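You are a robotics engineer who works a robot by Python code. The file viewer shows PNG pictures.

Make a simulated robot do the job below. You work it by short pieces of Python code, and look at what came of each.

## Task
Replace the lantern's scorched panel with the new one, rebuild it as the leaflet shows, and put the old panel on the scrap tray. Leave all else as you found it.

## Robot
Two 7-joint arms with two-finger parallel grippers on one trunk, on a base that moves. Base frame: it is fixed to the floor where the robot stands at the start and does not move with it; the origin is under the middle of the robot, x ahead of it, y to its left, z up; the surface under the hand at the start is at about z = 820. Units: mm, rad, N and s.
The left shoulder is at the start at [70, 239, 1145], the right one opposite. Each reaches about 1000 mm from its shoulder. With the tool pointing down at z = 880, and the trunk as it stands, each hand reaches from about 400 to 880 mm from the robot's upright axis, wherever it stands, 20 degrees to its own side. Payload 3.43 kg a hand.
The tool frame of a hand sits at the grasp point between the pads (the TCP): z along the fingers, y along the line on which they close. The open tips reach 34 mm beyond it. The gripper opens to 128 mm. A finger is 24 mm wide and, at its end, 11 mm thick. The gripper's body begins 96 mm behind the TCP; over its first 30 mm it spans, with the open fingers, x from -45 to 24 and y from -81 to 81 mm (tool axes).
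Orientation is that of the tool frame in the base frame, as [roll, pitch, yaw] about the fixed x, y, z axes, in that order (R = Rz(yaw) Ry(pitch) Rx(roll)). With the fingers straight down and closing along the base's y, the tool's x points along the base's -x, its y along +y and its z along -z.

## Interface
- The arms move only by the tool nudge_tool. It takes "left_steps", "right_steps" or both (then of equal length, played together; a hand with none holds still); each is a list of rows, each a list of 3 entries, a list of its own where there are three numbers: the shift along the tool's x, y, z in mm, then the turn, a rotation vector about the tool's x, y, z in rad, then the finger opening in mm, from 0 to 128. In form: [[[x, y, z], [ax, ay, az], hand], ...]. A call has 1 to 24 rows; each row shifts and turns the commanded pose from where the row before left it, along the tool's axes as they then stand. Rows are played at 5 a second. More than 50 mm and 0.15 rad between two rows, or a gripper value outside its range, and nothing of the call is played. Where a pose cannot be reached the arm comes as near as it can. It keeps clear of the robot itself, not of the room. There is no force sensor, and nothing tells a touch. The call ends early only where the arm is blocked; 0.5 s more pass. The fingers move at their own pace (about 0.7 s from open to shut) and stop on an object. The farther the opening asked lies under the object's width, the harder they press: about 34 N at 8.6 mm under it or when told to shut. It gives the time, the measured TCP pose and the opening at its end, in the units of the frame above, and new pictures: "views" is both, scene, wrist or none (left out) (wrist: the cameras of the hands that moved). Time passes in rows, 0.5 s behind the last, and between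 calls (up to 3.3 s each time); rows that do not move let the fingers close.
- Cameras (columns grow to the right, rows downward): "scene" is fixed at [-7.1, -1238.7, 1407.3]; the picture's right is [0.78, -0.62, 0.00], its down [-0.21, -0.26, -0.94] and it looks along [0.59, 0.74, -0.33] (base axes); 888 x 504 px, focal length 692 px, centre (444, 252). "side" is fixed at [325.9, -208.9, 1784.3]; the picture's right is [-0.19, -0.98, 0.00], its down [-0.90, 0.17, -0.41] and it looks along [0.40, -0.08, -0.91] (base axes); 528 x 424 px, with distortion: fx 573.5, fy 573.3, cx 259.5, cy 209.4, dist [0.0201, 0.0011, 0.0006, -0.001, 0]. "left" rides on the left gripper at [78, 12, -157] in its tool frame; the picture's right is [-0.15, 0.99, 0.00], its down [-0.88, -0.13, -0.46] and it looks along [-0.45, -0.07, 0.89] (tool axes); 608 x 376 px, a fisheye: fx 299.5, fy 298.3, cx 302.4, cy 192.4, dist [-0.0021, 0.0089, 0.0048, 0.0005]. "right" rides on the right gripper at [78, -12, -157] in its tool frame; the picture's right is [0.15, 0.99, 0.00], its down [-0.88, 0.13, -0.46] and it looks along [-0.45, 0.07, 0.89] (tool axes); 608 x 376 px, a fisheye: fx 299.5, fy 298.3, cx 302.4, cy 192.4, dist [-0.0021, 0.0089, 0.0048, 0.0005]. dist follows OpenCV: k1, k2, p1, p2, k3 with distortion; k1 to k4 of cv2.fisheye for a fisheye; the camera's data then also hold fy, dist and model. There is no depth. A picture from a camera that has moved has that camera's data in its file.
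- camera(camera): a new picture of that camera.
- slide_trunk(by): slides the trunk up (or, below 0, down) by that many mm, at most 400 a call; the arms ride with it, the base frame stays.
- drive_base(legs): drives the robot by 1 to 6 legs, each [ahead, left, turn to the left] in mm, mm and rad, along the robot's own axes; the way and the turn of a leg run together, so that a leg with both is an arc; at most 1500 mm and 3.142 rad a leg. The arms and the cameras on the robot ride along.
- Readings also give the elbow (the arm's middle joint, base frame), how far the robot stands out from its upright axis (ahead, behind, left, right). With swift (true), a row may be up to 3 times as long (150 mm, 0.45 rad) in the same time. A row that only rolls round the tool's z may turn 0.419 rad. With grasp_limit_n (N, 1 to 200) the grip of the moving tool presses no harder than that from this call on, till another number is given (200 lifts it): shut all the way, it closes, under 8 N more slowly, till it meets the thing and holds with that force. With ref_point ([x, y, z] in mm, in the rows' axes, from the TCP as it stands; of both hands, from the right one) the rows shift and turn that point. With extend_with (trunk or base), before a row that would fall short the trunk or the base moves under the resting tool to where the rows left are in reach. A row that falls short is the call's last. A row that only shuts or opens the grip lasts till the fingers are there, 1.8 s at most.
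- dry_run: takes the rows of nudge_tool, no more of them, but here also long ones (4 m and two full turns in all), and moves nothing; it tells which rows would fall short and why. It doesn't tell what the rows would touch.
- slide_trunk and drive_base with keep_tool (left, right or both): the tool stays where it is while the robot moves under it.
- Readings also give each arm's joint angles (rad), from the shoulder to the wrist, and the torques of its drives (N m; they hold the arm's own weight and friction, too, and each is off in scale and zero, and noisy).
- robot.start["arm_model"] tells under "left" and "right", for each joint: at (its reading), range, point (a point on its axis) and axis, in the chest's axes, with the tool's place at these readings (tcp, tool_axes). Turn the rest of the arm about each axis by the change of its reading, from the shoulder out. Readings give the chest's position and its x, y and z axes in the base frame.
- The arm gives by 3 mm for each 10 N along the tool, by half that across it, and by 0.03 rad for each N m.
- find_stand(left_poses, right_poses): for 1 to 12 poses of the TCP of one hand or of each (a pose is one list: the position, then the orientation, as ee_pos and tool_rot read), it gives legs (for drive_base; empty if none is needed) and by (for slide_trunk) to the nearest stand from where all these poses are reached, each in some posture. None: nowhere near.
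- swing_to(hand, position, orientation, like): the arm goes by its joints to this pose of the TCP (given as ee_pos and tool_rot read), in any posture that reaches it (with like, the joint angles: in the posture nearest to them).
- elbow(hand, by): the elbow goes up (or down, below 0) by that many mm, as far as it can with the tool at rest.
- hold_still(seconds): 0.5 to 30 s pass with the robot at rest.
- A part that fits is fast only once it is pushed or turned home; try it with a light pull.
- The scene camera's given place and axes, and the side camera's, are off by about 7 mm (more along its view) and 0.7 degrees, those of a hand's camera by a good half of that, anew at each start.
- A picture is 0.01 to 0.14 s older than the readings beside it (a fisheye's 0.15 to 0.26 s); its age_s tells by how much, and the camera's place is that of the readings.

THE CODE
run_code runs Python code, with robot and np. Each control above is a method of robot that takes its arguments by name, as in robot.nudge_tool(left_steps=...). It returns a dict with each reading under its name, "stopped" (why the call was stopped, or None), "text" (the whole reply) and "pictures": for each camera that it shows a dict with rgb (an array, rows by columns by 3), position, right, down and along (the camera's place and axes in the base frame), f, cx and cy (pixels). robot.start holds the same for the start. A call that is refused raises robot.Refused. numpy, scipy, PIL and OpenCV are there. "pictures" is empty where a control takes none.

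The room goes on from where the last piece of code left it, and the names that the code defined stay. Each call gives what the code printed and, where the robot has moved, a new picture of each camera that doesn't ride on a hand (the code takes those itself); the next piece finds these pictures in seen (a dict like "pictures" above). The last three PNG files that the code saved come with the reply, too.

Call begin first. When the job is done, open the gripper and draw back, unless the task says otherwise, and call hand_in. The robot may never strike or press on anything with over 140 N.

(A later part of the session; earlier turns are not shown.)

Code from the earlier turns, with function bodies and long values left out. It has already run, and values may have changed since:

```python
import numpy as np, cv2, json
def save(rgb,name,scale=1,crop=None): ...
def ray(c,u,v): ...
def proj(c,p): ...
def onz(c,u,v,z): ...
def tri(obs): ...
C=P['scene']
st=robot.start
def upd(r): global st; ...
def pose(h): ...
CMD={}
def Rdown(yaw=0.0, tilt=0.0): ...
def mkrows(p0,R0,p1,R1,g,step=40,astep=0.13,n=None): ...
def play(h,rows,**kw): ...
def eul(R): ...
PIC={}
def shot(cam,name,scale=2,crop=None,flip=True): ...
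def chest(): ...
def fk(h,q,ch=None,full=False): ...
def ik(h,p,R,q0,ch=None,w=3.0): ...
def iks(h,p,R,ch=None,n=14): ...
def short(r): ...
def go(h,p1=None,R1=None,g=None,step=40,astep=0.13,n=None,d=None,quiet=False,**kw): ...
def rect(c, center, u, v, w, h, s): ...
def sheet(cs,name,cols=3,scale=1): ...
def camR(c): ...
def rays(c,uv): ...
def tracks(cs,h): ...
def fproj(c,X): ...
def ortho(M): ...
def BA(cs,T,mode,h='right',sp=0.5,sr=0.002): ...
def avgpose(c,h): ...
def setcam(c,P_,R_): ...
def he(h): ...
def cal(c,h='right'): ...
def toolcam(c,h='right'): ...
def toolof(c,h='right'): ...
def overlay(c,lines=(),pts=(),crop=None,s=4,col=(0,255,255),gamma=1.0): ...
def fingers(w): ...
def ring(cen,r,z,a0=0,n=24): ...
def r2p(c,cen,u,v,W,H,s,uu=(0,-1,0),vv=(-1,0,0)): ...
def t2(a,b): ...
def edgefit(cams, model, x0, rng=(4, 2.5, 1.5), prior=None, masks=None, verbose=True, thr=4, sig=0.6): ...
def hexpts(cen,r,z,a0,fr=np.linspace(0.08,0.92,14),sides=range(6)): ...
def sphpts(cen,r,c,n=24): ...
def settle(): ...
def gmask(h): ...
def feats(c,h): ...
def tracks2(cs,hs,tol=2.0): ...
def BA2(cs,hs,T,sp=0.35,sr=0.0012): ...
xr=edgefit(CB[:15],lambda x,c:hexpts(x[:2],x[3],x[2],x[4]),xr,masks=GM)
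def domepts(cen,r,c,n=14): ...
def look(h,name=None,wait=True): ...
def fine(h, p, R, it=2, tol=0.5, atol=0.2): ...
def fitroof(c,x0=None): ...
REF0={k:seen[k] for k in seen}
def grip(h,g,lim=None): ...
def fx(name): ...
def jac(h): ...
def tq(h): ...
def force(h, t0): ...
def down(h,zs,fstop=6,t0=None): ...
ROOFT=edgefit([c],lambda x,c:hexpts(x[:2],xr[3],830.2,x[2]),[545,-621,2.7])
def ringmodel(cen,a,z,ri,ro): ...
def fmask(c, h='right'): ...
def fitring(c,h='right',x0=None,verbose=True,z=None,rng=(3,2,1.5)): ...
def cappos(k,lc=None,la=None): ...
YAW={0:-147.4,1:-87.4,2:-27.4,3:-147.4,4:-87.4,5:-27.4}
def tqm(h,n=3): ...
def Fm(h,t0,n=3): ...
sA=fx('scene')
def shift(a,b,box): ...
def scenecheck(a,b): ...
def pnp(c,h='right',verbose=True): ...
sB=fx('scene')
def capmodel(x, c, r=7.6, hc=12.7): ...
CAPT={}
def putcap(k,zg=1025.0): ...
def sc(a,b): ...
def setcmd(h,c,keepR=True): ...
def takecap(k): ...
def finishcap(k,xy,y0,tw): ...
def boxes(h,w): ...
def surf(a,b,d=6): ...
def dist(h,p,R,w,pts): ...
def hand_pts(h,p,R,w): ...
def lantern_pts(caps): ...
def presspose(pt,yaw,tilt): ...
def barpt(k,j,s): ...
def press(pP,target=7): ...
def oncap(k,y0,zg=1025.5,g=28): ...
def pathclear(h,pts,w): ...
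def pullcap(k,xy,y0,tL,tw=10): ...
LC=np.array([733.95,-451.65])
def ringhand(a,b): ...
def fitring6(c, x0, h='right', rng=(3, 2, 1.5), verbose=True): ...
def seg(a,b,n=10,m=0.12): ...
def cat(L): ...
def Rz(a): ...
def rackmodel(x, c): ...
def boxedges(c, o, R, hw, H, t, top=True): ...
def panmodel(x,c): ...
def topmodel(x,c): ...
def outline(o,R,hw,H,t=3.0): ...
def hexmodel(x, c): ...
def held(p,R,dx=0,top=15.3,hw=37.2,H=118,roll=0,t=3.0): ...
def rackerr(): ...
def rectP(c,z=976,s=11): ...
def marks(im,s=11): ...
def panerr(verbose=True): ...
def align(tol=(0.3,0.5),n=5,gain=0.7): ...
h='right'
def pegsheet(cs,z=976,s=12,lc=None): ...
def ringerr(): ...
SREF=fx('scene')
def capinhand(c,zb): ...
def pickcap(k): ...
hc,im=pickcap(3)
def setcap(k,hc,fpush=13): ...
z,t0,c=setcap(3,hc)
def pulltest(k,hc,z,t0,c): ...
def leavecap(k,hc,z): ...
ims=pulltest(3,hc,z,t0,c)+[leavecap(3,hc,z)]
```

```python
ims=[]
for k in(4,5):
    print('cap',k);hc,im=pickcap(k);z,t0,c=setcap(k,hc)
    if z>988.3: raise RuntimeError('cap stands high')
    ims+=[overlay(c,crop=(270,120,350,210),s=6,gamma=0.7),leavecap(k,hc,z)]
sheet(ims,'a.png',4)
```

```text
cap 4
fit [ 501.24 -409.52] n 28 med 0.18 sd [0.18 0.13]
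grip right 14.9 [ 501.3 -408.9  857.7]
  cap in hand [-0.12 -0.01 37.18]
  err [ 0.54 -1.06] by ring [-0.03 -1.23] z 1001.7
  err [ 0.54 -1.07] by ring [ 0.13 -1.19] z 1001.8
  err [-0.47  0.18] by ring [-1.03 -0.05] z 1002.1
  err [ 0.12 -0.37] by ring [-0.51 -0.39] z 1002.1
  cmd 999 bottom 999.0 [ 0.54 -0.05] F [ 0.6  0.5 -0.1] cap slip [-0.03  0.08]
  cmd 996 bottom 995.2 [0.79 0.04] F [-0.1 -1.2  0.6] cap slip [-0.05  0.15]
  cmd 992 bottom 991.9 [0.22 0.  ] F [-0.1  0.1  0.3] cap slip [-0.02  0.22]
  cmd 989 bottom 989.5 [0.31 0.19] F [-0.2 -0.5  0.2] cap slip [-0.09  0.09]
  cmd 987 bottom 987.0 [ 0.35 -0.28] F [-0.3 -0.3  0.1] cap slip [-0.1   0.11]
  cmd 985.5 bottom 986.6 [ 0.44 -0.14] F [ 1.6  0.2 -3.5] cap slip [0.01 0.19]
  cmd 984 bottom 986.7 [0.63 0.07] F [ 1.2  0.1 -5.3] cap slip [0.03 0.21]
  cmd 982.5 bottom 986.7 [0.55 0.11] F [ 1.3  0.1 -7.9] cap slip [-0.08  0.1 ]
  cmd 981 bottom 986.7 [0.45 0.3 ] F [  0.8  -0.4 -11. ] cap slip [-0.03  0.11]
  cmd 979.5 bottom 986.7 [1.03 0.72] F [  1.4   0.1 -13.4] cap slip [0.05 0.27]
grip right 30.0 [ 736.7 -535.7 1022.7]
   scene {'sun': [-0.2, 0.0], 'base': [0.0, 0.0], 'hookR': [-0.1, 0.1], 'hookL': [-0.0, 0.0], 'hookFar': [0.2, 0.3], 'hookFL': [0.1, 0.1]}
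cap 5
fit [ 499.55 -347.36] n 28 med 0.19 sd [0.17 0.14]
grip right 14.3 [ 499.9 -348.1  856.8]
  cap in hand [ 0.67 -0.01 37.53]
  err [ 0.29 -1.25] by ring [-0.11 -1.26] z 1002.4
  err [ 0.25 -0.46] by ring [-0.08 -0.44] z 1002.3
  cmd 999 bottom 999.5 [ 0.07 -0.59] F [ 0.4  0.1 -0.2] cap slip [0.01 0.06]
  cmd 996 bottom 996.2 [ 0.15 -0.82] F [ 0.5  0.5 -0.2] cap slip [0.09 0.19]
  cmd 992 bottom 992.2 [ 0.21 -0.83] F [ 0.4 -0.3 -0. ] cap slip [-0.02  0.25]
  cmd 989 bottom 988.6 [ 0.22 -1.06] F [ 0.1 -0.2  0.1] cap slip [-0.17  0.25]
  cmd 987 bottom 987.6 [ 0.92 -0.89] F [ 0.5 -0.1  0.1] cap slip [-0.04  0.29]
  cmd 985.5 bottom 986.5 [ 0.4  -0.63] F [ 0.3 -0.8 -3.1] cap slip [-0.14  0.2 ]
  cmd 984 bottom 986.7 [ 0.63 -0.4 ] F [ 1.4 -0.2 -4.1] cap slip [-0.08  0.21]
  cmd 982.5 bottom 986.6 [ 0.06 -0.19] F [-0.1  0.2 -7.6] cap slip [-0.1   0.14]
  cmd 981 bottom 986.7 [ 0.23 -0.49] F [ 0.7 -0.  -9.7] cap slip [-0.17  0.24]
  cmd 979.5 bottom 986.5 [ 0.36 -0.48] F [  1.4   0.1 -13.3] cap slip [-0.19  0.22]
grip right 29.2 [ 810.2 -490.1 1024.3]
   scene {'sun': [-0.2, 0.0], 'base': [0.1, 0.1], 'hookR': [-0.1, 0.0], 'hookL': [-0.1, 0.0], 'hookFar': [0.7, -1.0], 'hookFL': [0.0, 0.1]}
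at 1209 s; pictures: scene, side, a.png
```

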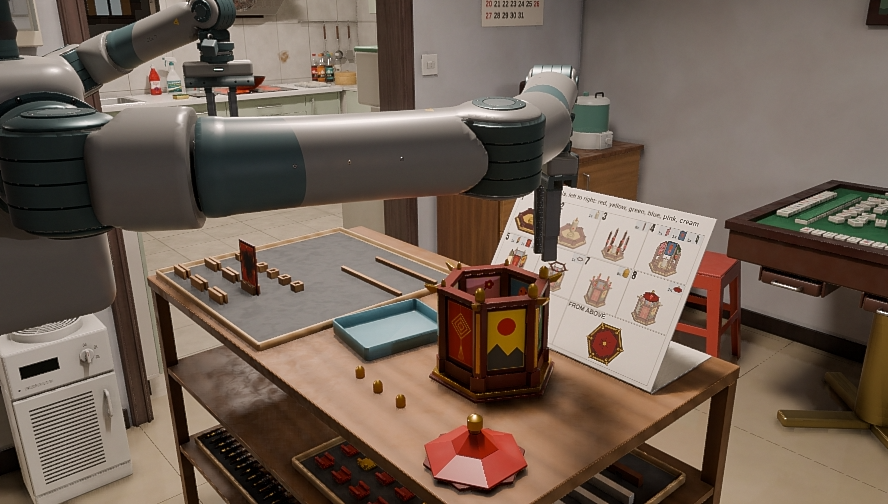

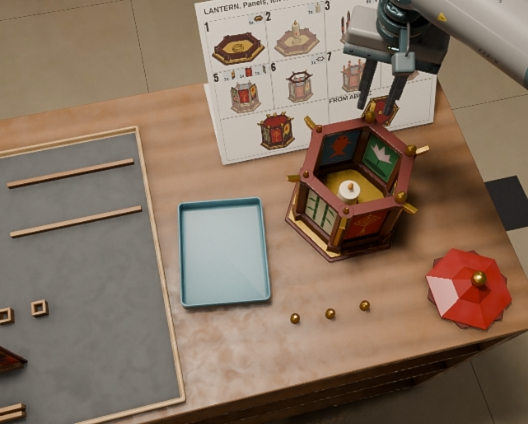

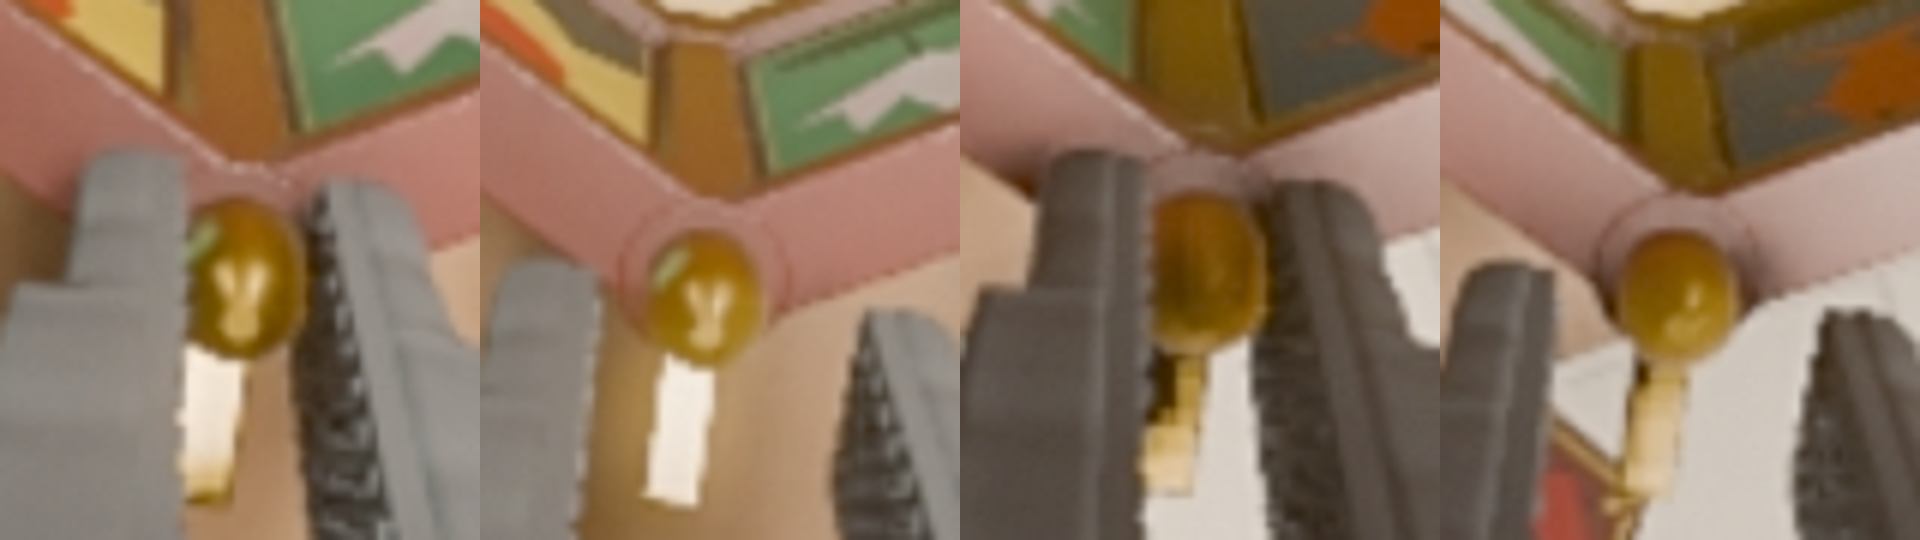

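```python
print(st['right_elbow'],st['right_joint angles'])
ims=[]
for k in(0,1,2):
    print('cap',k);hc,im=pickcap(k);z,t0,c=setcap(k,hc)
    if z>988.3: raise RuntimeError('cap stands high')
    ims+=[overlay(c,crop=(270,120,350,210),s=6,gamma=0.7),leavecap(k,hc,z)]
sheet(ims,'a.png',4)
```

```text
[519.1, -674.3, 1268.2] [1.564, 0.489, -1.456, 1.168, -1.62, 1.669, -1.993]
cap 0
fit [ 548.35 -319.75] n 28 med 0.27 sd [0.25 0.15]
grip right 14.9 [ 550.4 -319.9  857.5]
  cap in hand [-0.34  0.27 38.31]
  err [0.56 0.68] by ring [0.83 0.27] z 1003.6
  err [0.64 0.24] by ring [0.6  0.01] z 1003.5
  err [-0.01  0.22] by ring [-0.01 -0.12] z 1003.4
  cmd 999 bottom 999.4 [-0.01  0.12] F [ 0.2  0.2 -0.3] cap slip [-0.   -0.05]
  cmd 996 bottom 996.5 [-0.49 -0.3 ] F [ 0.5  0.2 -0.3] cap slip [-0.05 -0.1 ]
  cmd 992 bottom 991.6 [-0.2  -0.46] F [-0.1  0.   0.2] cap slip [ 0.15 -0.36]
  cmd 989 bottom 988.6 [-0.11 -0.48] F [0.7 0.4 0.1] cap slip [ 0.15 -0.68]
  cmd 987 bottom 986.5 [ 0.26 -0.18] F [0.3 0.1 0.3] cap slip [ 0.28 -0.48]
  cmd 985.5 bottom 986.8 [-0.31 -0.22] F [-0.   1.1 -2.9] cap slip [ 0.31 -0.39]
  cmd 984 bottom 986.5 [ 0.26 -0.07] F [ 1.   1.3 -6.2] cap slip [ 0.32 -0.46]
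  cmd 982.5 bottom 986.7 [ 0.29 -0.21] F [ 0.1  0.8 -9. ] cap slip [ 0.33 -0.49]
  cmd 981 bottom 986.8 [-0.01  0.16] F [ -0.7   0.2 -10.8] cap slip [ 0.32 -0.43]
  cmd 979.5 bottom 986.3 [0.3  0.01] F [  0.5   0.6 -12.5] cap slip [ 0.31 -0.1 ]
  cmd 978 bottom 985.1 [0.08 0.34] F [ -0.2   1.3 -12.9] cap slip [0.44 0.42]
grip right 29.5 [ 804.5 -405.7 1022.4]
   scene {'sun': [-0.2, 0.1], 'base': [0.0, 0.0], 'hookR': [-0.2, -0.1], 'hookL': [-0.0, 0.0], 'hookFar': [0.6, -0.9], 'hookFL': [0.0, 0.1]}
cap 1
fit [ 544.23 -378.94] n 26 med 0.19 sd [0.22 0.14]
grip right 14.7 [ 545.3 -379.6  858.9]
  cap in hand [-0.11  0.07 39.39]
  err [ 0.9  -1.46] by ring [ 3.35 -2.57] z 1004.2
  err [-0.84  0.26] by ring [ 1.54 -0.92] z 1004.5
  cmd 999 bottom 999.1 [-1.13 -0.1 ] F [-0.2  0.1  0.4] cap slip [ 0.01 -0.03]
  cmd 996 bottom 996.2 [-1.42  0.54] F [0.4 0.6 0.3] cap slip [-0.02 -0.15]
  cmd 992 bottom 992.2 [-0.99  0.9 ] F [-0.   0.4  0.9] cap slip [ 0.09 -0.06]
  cmd 989 bottom 989.4 [-1.07  0.01] F [-0.2  0.2 -0.1] cap slip [ 0.09 -0.07]
  cmd 987 bottom 987.2 [-0.36  0.29] F [-0.2 -0.3  0.3] cap slip [ 0.07 -0.16]
  cmd 985.5 bottom 986.6 [-0.84  0.29] F [-1.2  0.2 -2.5] cap slip [ 0.08 -0.25]
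  cmd 984 bottom 986.5 [-0.92  0.31] F [-1.1  0.4 -4.3] cap slip [ 0.09 -0.21]
  cmd 982.5 bottom 986.6 [-0.85  0.48] F [-1.6 -0.1 -8.3] cap slip [ 0.03 -0.39]
  cmd 981 bottom 986.4 [-0.62  0.28] F [-0.9  0.3 -9.7] cap slip [ 0.09 -0.23]
  cmd 979.5 bottom 986.3 [-0.73  0.59] F [ -1.    0.5 -13.2] cap slip [ 0.13 -0.21]
grip right 29.3 [ 728.4 -366.  1024.9]
   scene {'sun': [-0.2, 0.0], 'base': [-0.1, 0.0], 'hookR': [-0.1, 0.1], 'hookL': [-0.1, -0.1], 'hookFar': [0.8, -0.2], 'hookFL': [0.0, -0.1]}
cap 2
fit [ 548.4  -439.04] n 25 med 0.18 sd [0.21 0.16]
grip right 14.5 [ 548.3 -439.5  859.5]
  cap in hand [-0.71 -0.03 40.12]
  err [-0.46 -0.68] by ring [-0.74 -0.24] z 1005.1
  cmd 999 bottom 999.1 [-1.25 -1.63] F [-1.   0.1  0. ] cap slip [-0.22  0.12]
  cmd 996 bottom 995.9 [-0.65 -1.76] F [-1.5 -0.6  0.6] cap slip [-0.22  0.22]
  cmd 992 bottom 992.2 [-0.48 -1.57] F [-0.2  0.1 -0.3] cap slip [-0.33  0.45]
  cmd 989 bottom 988.9 [ 0.21 -1.43] F [-0.8  0.1  0.4] cap slip [-0.58  0.3 ]
  cmd 987 bottom 986.7 [-0.3  -1.71] F [-1.6 -0.5  0.3] cap slip [-0.63  0.54]
  cmd 985.5 bottom 986.5 [-0.23 -1.27] F [-1.8 -1.7 -2.4] cap slip [-0.54  0.67]
  cmd 984 bottom 986.0 [-0.13 -0.55] F [-2.  -1.2 -5.8] cap slip [-0.61  0.69]
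  cmd 982.5 bottom 986.1 [-0.13 -0.71] F [-1.2 -1.  -7.8] cap slip [-0.53  0.66]
  cmd 981 bottom 986.5 [-0.01 -0.52] F [ -0.8  -0.6 -12.6] cap slip [-0.43  0.54]
  cmd 979.5 bottom 985.6 [0.19 0.11] F [ -1.5  -0.9 -13.1] cap slip [-0.81  0.14]
grip right 29.5 [ 656.2 -412.8 1024.7]
   scene {'sun': [-0.2, 0.1], 'base': [-0.4, 0.1], 'hookR': [-0.2, -0.0], 'hookL': [-0.3, -0.2], 'hookFar': [0.8, -0.2], 'hookFL': None}
at 1351 s; pictures: scene, side, a.png
```

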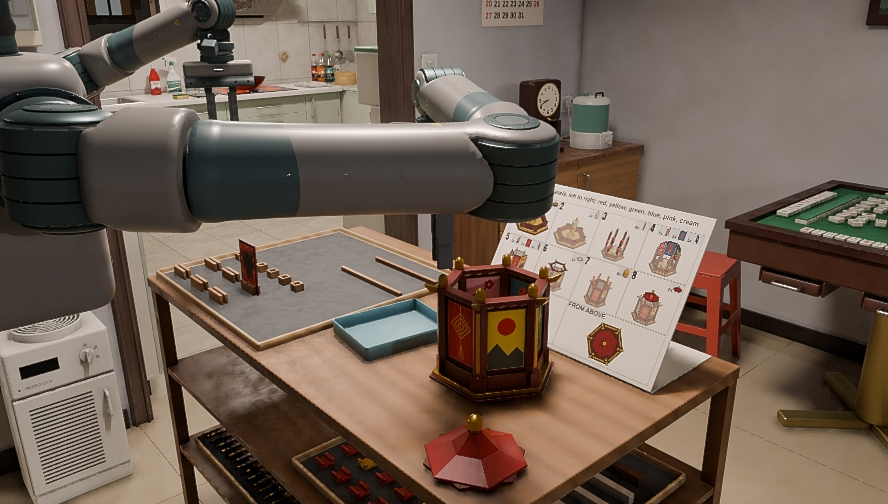

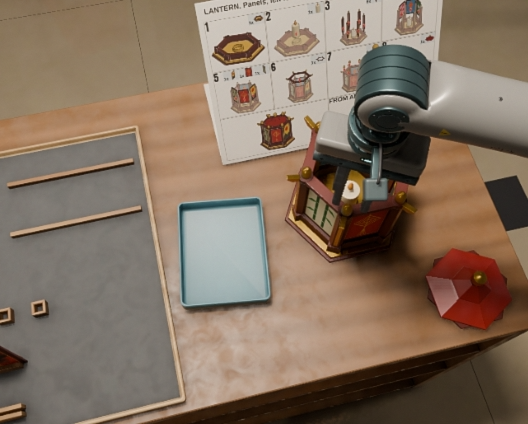

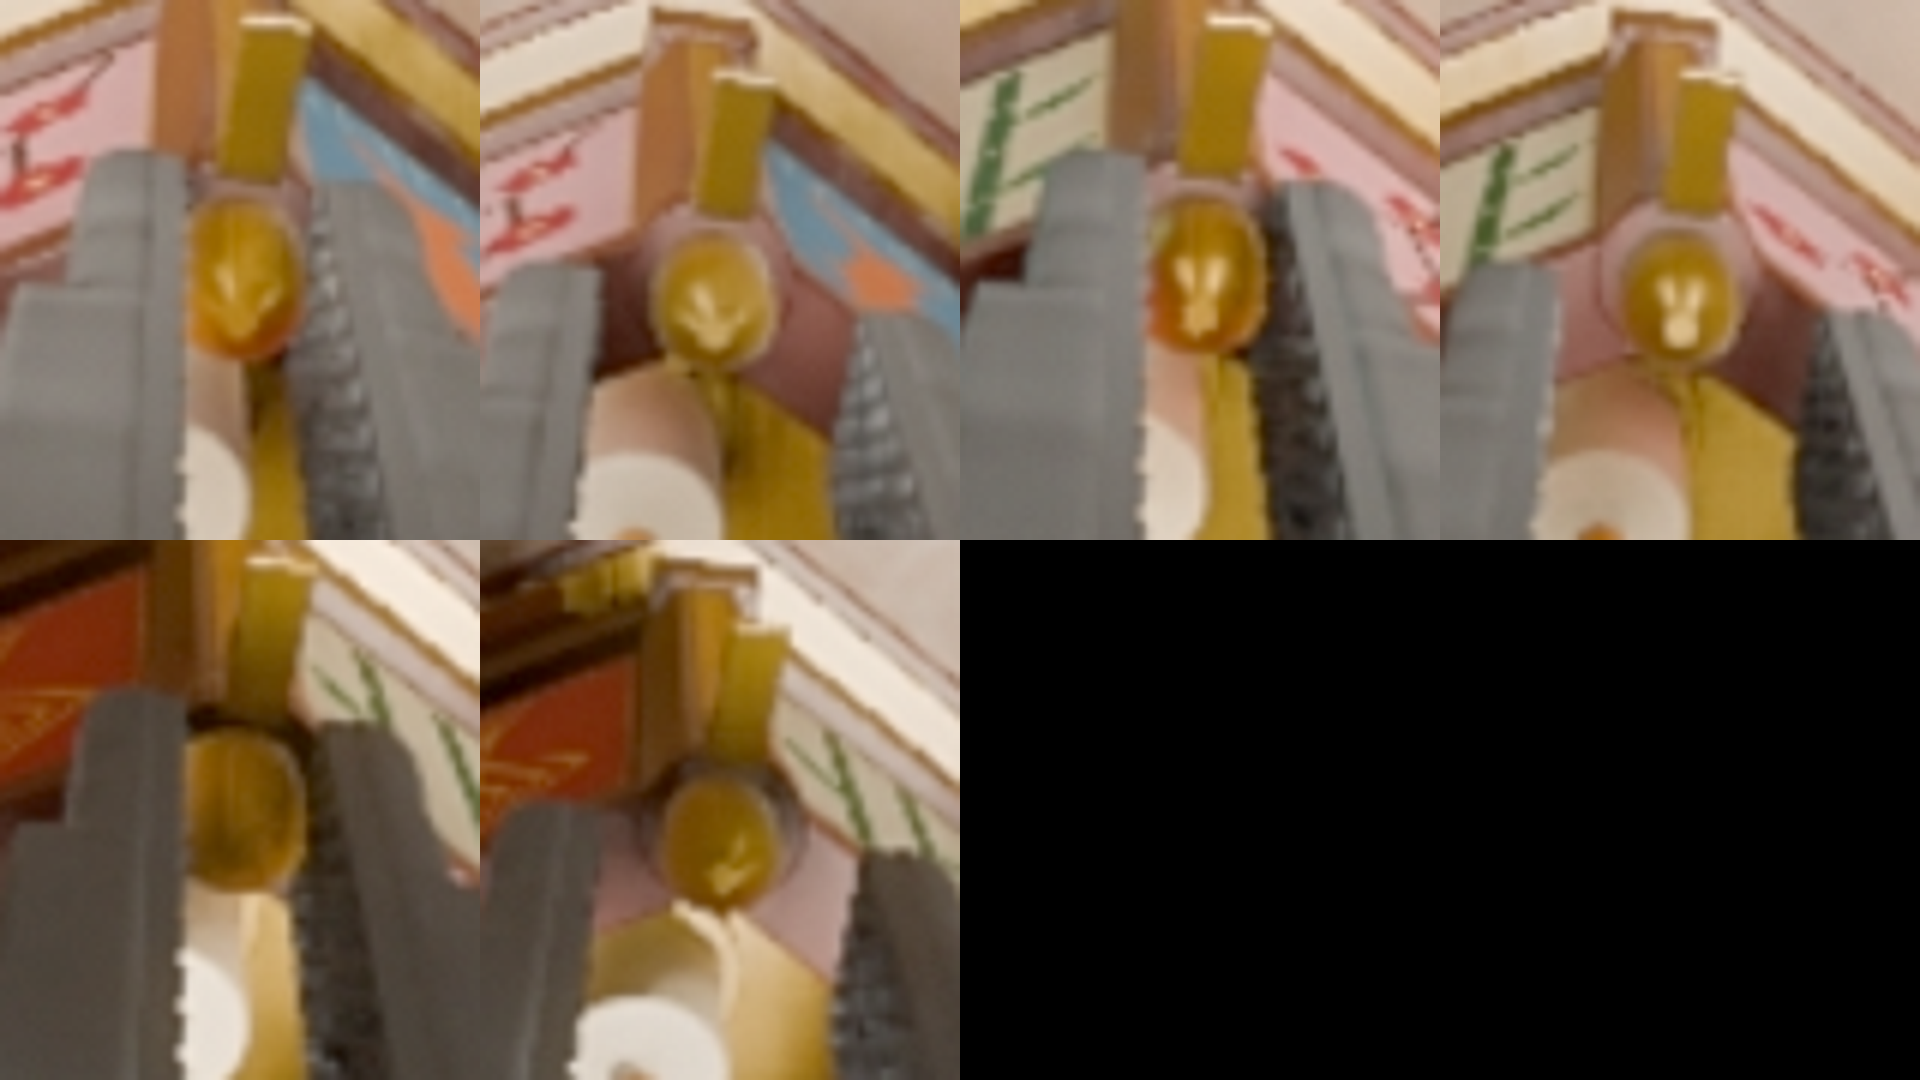

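```python
go(h,[LC[0]+10,LC[1],1085],Rdown(-20),g=110,quiet=True,grasp_limit_n=200)
RF=[]
for y in(-60,0):
    a=np.radians(y);go(h,[LC[0]+12*np.cos(a),LC[1]+12*np.sin(a),1075],Rdown(y),quiet=True);c=pnp(look(h));RF.append(fitring(c))
RF=np.mean(RF,0);print(RF)
go(h,[600,-600,1085],Rdown(2.6),g=50,quiet=True)
go(h,[545,-621.5,1080],quiet=True);
go(h,[545,-621.5,1200],quiet=True)
s=fx('scene')
CB_={'c3':(474,287,486,303),'c4':(527,283,539,299),'c5':(538,265,550,279),'c0':(501,253,513,266),'c1':(453,256,465,270),'c2':(437,272,449,288)}
print({n:(None if shift(sA,s,b) is None else shift(sA,s,b).round(2).tolist()) for n,b in CB_.items()})
print({n:(None if shift(C,s,b) is None else shift(C,s,b).round(2).tolist()) for n,b in CB_.items()})
save(np.vstack([overlay(x,crop=(415,240,575,320),s=9,gamma=0.7) for x in(C,s)]),'a.png')
go(h,[545,-621.5,950],quiet=True,step=35)
c=fine(h,[545,-621.5,945],Rdown(2.6),it=1,tol=0.6,atol=0.3)
x=edgefit([c],lambda x,c:hexpts(x[:2],xr[3],830.2,x[2]),ROOFT,masks=fmask(c))
```

```text
pnp n 210 med 0.21 corr [ 0.32 -0.95 -0.12 -0.29 -0.41 -0.04] sd [0.21 0.21 0.22] tool [ 738.86 -463.78 1073.99]
fit [ 733.9  -451.22   32.63] n 118 med 0.24 sd [0.09 0.11 0.25]
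pnp n 65 med 0.45 corr [-0.01 -0.21  0.1   1.1  -1.39  0.18] sd [0.25 0.2  0.32] tool [ 745.02 -453.72 1075.05]
fit [ 733.92 -451.36   32.68] n 125 med 0.23 sd [0.09 0.09 0.22]
[ 733.91 -451.29   32.65]
{'c3': [0.09, 0.2, 0.93], 'c4': [-0.01, -0.03, 0.99], 'c5': [0.25, -0.04, 1.0], 'c0': [0.47, -0.31, 0.78], 'c1': [-0.94, 0.34, 0.7], 'c2': [-0.43, 0.08, 0.98]}
{'c3': [0.66, 1.68, 0.68], 'c4': [0.58, 0.78, 0.79], 'c5': [0.21, -0.05, 1.0], 'c0': [0.46, -0.02, 0.87], 'c1': [-0.01, -0.06, 0.99], 'c2': [-0.43, 0.03, 0.99]}
  fine right err [-2.01 -1.09  4.22] [ 0.15 -0.19  0.19]
  fine right err [0.3  0.08 0.98] [-0.11  0.06 -0.12]
fit [ 545.27 -621.98    2.51] n 63 med 0.24 sd [0.14 0.14 0.28]
at 1366 s; pictures: scene, side, a.png
```

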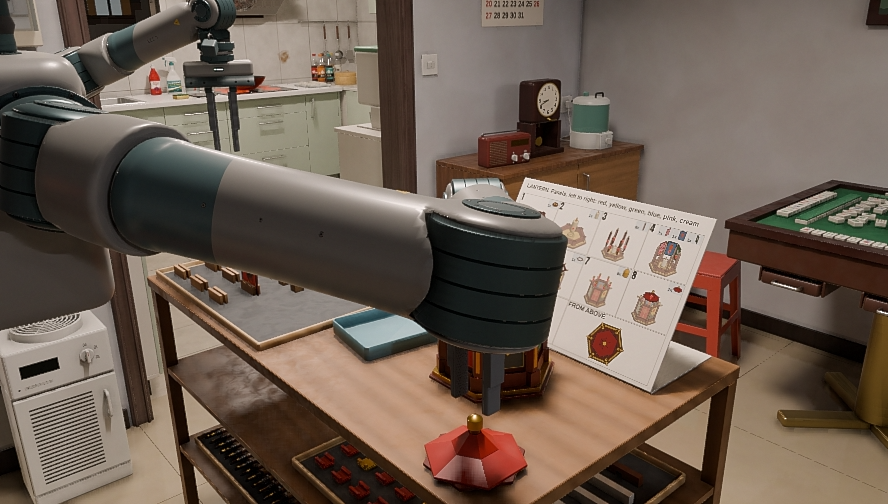

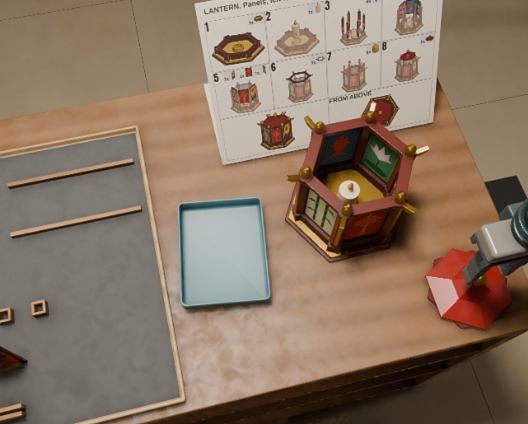

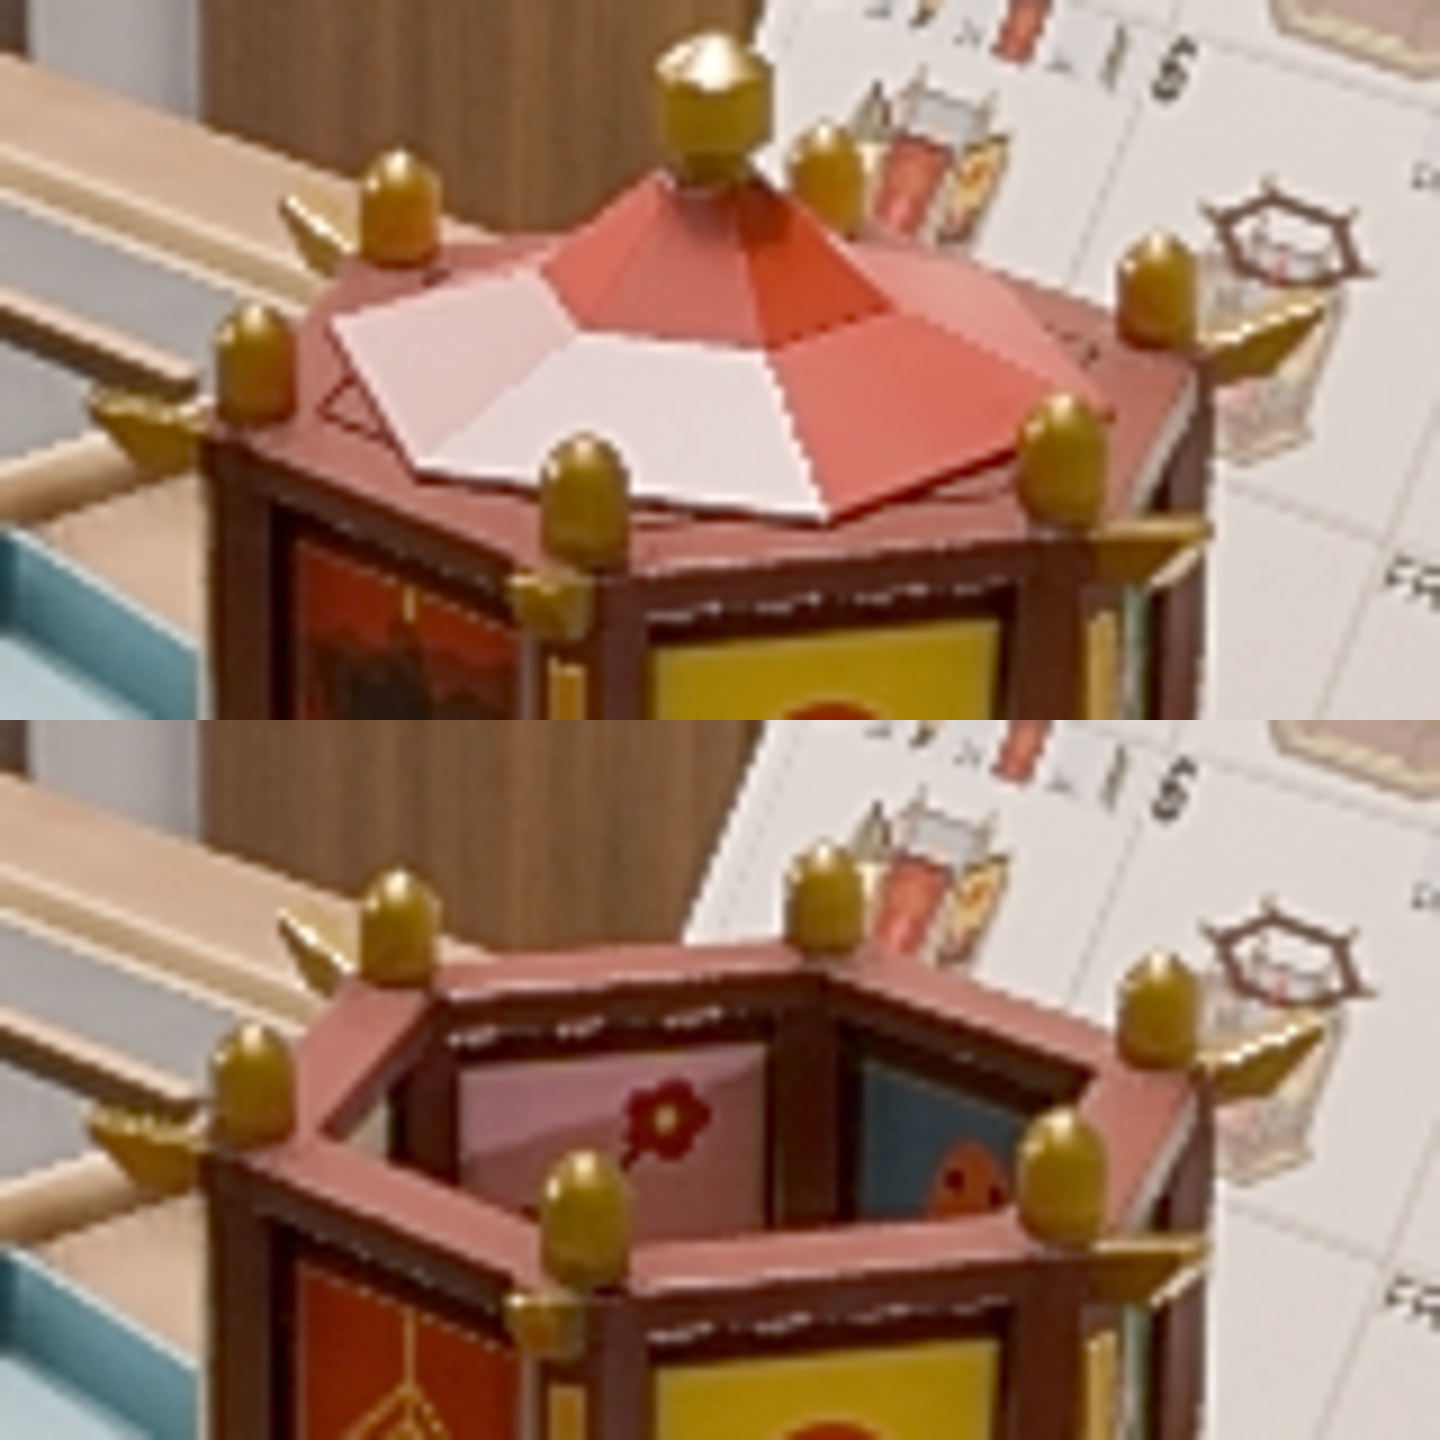

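```python
print(st['right_elbow'])
go(h,[545.2,-621.8,902.3],quiet=True,step=10)
grip(h,0,20);c1=look(h);p,R=toolof(c1);print(p)
go(h,d=[0,0,20],quiet=True,step=5);go(h,[545,-621,1125],quiet=True,step=30)
r=upd(robot.elbow(hand='right',by=60));print(st['right_elbow'],pose(h)[0]-CMD[h][0])
go(h,[*RF[:2],1125],quiet=True,step=30)
go(h,[*RF[:2],1090],quiet=True,step=10)
c=pnp(look(h));p,R=toolof(c)
def roofhand(c):
    tc=toolcam(c);F_=np.diag([1.,-1,-1]);tc=setcam(c,F_@tc['position'],F_@camR(tc))
    return edgefit([tc],lambda x,c:hexpts(x[:2],xr[3],-72.5,x[2]),[0,0,0],rng=(3,2,1.5),masks=fmask(c))
a=roofhand(PIC['roof_grip']);b=roofhand(c)
save(np.hstack([overlay(x,crop=(130,20,480,270),s=2.6) for x in(PIC['roof_grip'],c)]),'a.png')
```

```text
[327.3, -881.8, 1225.2]
grip right 20.9 [ 544.9 -622.   902. ]
[ 545.72 -621.31  901.65]
[322.4, -879.2, 1345.1] [-1.2 -1.2  0.6]
pnp n 58 med 0.37 corr [ 0.15 -0.15 -0.11  0.33  0.05  0.59] sd [0.25 0.24 0.27] tool [ 735.54 -452.15 1090.57]
fit [-1.17 -0.   -0.06] n 54 med 0.32 sd [0.14 0.15 0.29]
fit [ 0.29 -0.15 -0.13] n 57 med 0.28 sd [0.14 0.12 0.3 ]
at 1380 s; pictures: scene, side, a.png
```

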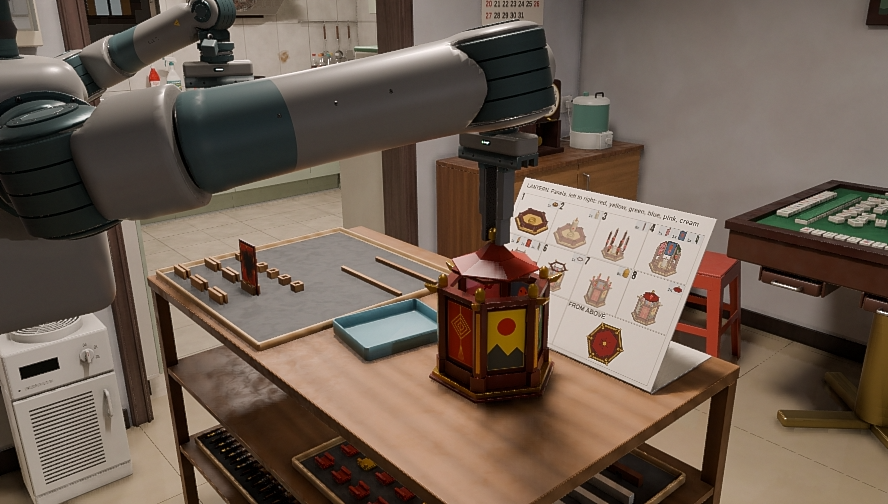

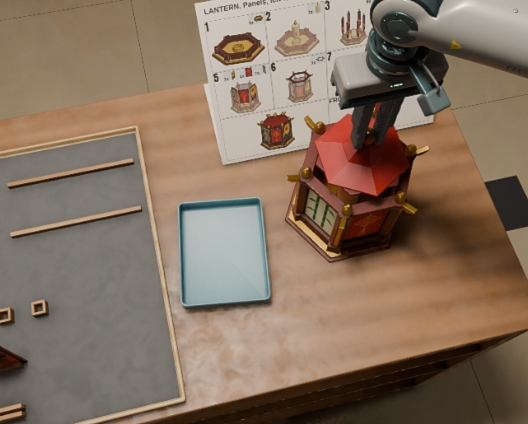

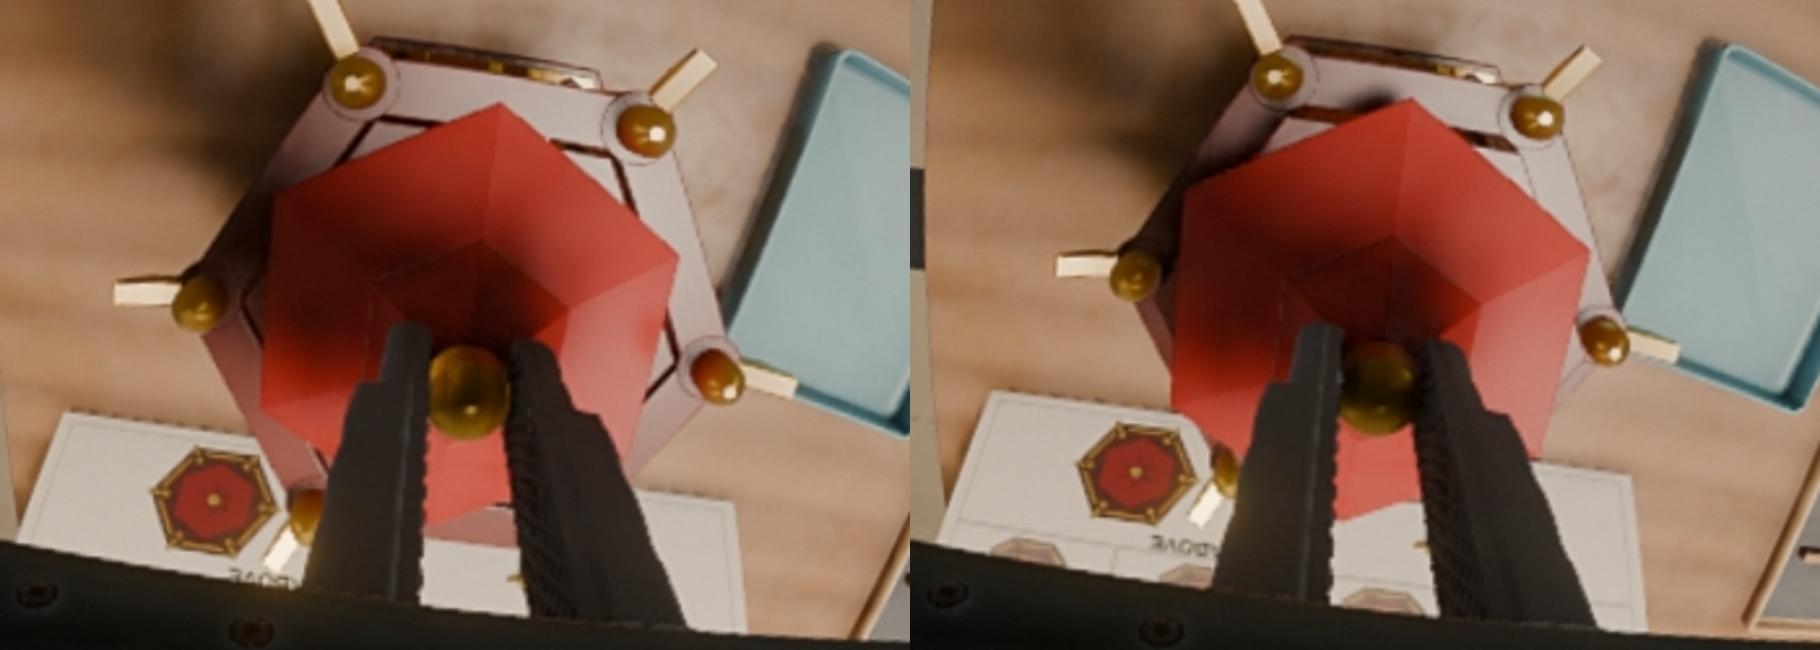

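```python
import inspect
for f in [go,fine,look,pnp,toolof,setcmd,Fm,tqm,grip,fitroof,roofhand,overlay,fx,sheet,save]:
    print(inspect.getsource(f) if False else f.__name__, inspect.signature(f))
h='right'
print(CMD[h], pose(h))
c=look(h,'r_roof0')
c2=pnp(c,h)
print(toolof(c2,h))
```

```text
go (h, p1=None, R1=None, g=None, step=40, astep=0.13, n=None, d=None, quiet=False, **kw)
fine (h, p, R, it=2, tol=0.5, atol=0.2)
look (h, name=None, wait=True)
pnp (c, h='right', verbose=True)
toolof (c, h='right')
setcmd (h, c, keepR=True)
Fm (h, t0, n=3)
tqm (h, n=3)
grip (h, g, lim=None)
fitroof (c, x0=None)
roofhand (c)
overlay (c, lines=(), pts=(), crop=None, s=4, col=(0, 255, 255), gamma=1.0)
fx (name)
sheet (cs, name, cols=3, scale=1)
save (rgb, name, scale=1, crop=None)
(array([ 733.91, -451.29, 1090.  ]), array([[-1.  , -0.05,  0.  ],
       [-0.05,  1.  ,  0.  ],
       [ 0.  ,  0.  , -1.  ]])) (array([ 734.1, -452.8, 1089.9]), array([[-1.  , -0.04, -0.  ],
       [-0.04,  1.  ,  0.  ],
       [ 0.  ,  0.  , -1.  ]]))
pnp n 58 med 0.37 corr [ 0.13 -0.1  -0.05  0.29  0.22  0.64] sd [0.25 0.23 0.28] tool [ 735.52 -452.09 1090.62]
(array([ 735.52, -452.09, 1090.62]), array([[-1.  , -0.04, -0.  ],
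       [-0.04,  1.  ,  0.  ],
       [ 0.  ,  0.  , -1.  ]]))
at 1380 s; pictures: scene, side
```

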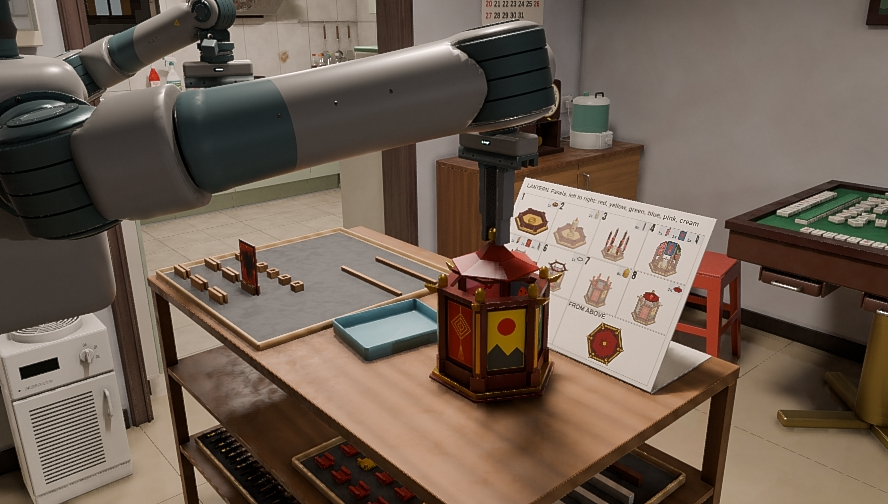

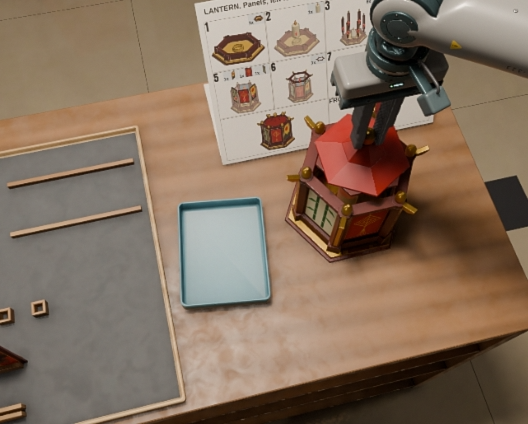

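```python
h='right'
p,R=CMD[h]
go(h,p+np.array([-1.3,0.7,-12]),Rdown(2.7),step=6)
c=look(h,'r_roof1'); c2=pnp(c,h); t=toolof(c2,h); print(t[0], eul(t[1]), pose(h)[0])
save(c['rgb'],'r_roof1.png',scale=2)
```

```text
right at [ 733.6 -451.1 1078.2] err [ 0.99 -0.51  0.2 ] rot err(deg) [ 0.03  0.12 -0.26] w 20.9
pnp n 57 med 0.33 corr [-0.14 -0.05 -0.44 -0.08  0.37  0.87] sd [0.23 0.22 0.28] tool [ 734.56 -450.87 1078.09]
[ 734.56 -450.87 1078.09] [3.140993240776195, -0.0023468969137248052, -3.0978020474824315] [ 733.7 -450.9 1078.2]
at 1382 s; pictures: scene, side, r_roof1.png
```

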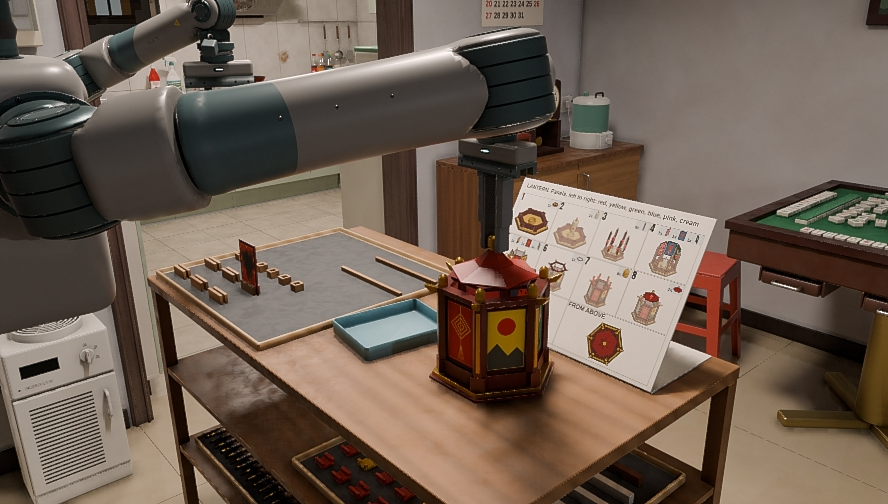

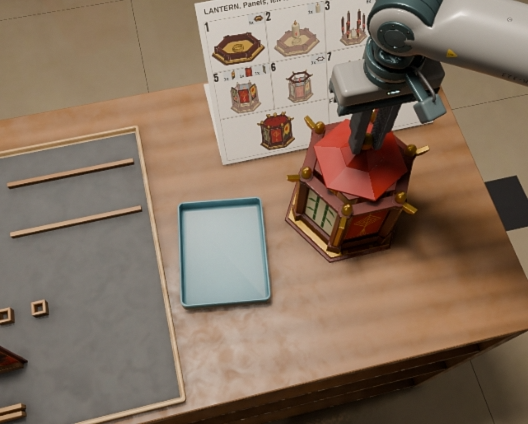

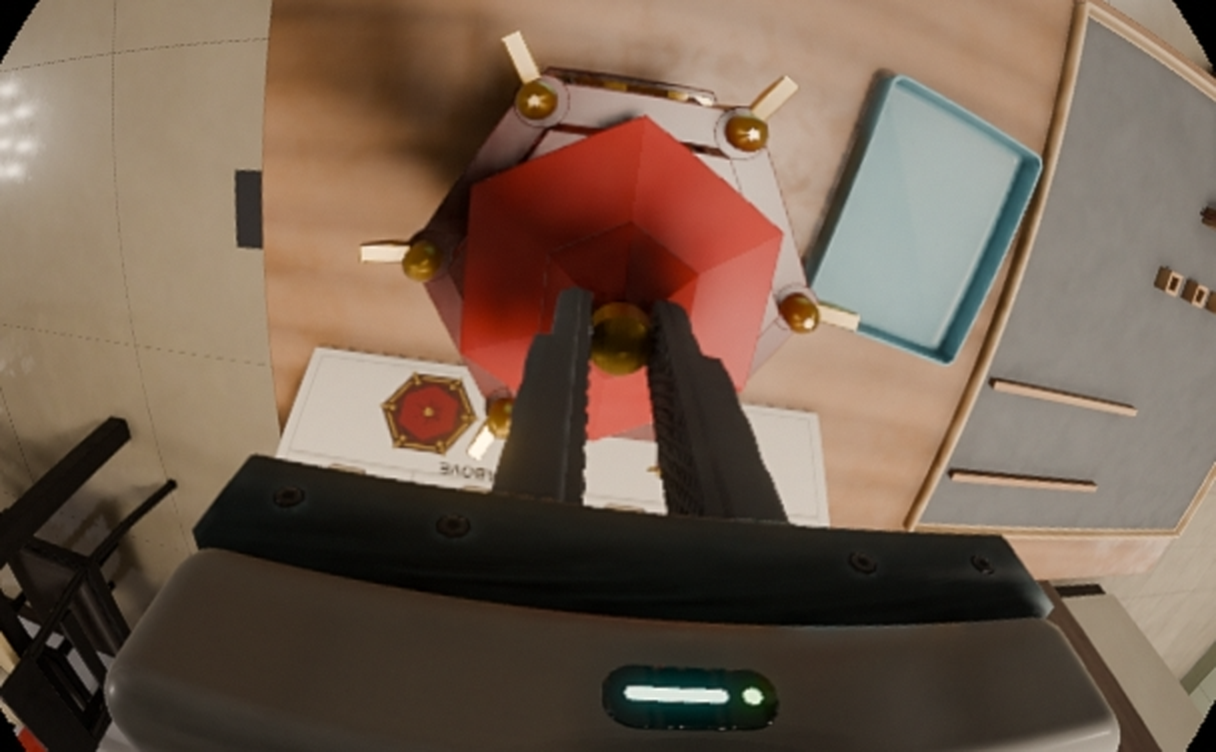

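```python
h='right'
p,R=CMD[h]
go(h,p+np.array([-0.3,-0.4,-6]),R,step=3)
c=look(h); c2=pnp(c,h); t=toolof(c2,h)
t0=tqm(h,4)
for dz in [-3,-2,-2,-2]:
    p,R=CMD[h]
    go(h,p+np.array([0,0,dz]),R,step=2)
    F=Fm(h,t0)
    print(CMD[h][0][2],F)
    if F[2]<-5: break
c=look(h); c2=pnp(c,h); t=toolof(c2,h)
save(c['rgb'],'r_roof1.png',scale=2)
```

```text
right at [ 732.7 -451.6 1071.7] err [ 0.39 -0.61 -0.3 ] rot err(deg) [ 0.03  0.12 -0.26] w 20.9
pnp n 53 med 0.35 corr [ 0.05 -0.13  0.01  0.06  0.14 -0.33] sd [0.23 0.21 0.27] tool [ 734.1  -451.6  1071.56]
right at [ 733.6 -450.3 1068.3] err [ 1.29  0.69 -0.7 ] rot err(deg) [ 0.03  0.12 -0.26] w 20.9
1069.0 [-0.1 -0.1  0.2]
right at [ 734.9 -452.3 1067.7] err [ 2.59 -1.31  0.7 ] rot err(deg) [ 0.03  0.12 -0.26] w 20.9
1067.0 [-0.1  0.5  0.5]
right at [ 734.9 -452.1 1065.5] err [ 2.59 -1.11  0.5 ] rot err(deg) [ 0.03  0.12 -0.26] w 20.9
1065.0 [-0.8  0.3  0.2]
right at [ 733.5 -452.5 1062.3] err [ 1.19 -1.51 -0.7 ] rot err(deg) [ 0.03  0.12 -0.26] w 20.9
1063.0 [-0.9 -0.6  0.8]
pnp n 50 med 0.43 corr [ 0.08  0.25 -0.   -0.4   1.16 -0.01] sd [0.24 0.23 0.28] tool [ 733.8  -452.44 1062.37]
at 1395 s; pictures: scene, side, r_roof1.png
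```

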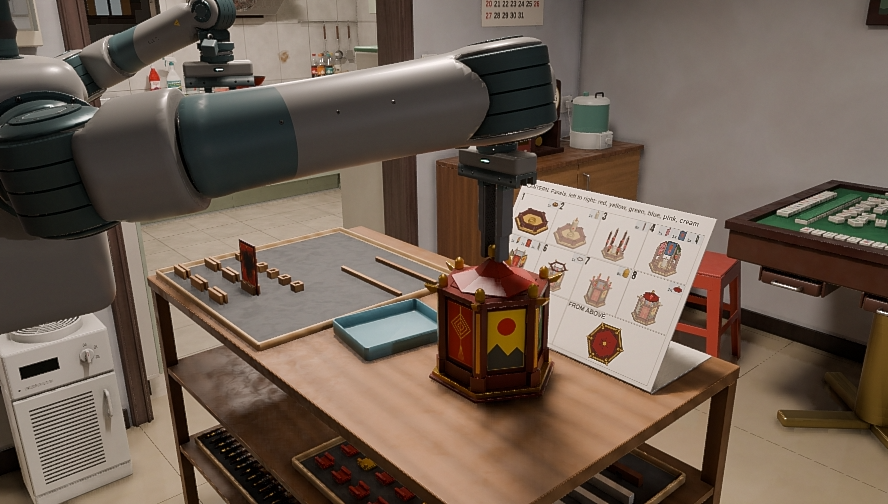

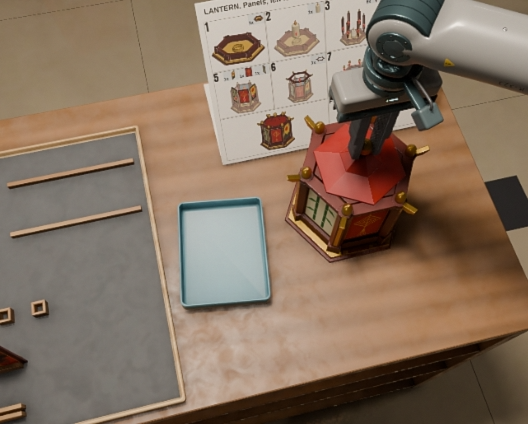

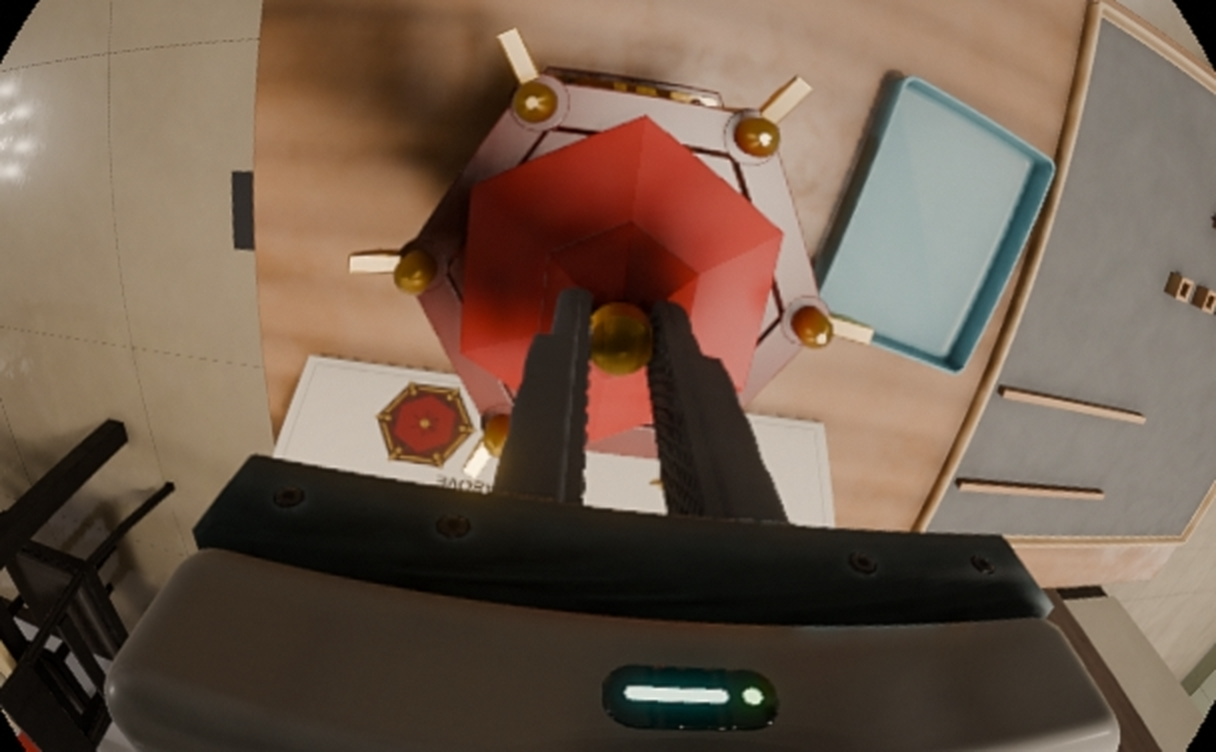

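```python
h='right'
for dz in [-1.5,-1.5,-1,-1,-1]:
    p,R=CMD[h]
    go(h,p+np.array([0,0,dz]),R,step=2,quiet=True)
    F=Fm(h,t0)
    print(CMD[h][0][2],F)
    if F[2]<-6: break
c=look(h); c2=pnp(c,h); t=toolof(c2,h)
print(fitroof(c2))
save(c['rgb'],'r_roof1.png',scale=2)
```

```text
1061.5 [-0.6 -0.3  0.2]
1060.0 [-0.9 -1.  -2. ]
1059.0 [-1.4  0.5 -4.8]
1058.0 [-1.1 -1.3 -6.5]
pnp n 59 med 0.33 corr [-0.22 -0.66 -0.14  0.37 -0.59 -0.71] sd [0.22 0.19 0.26] tool [ 734.04 -451.83 1061.02]
fit [ 733.61 -451.88    2.55] n 59 med 0.31 sd [0.13 0.12 0.24]
[ 733.61 -451.88    2.55]
at 1403 s; pictures: scene, side, r_roof1.png
```

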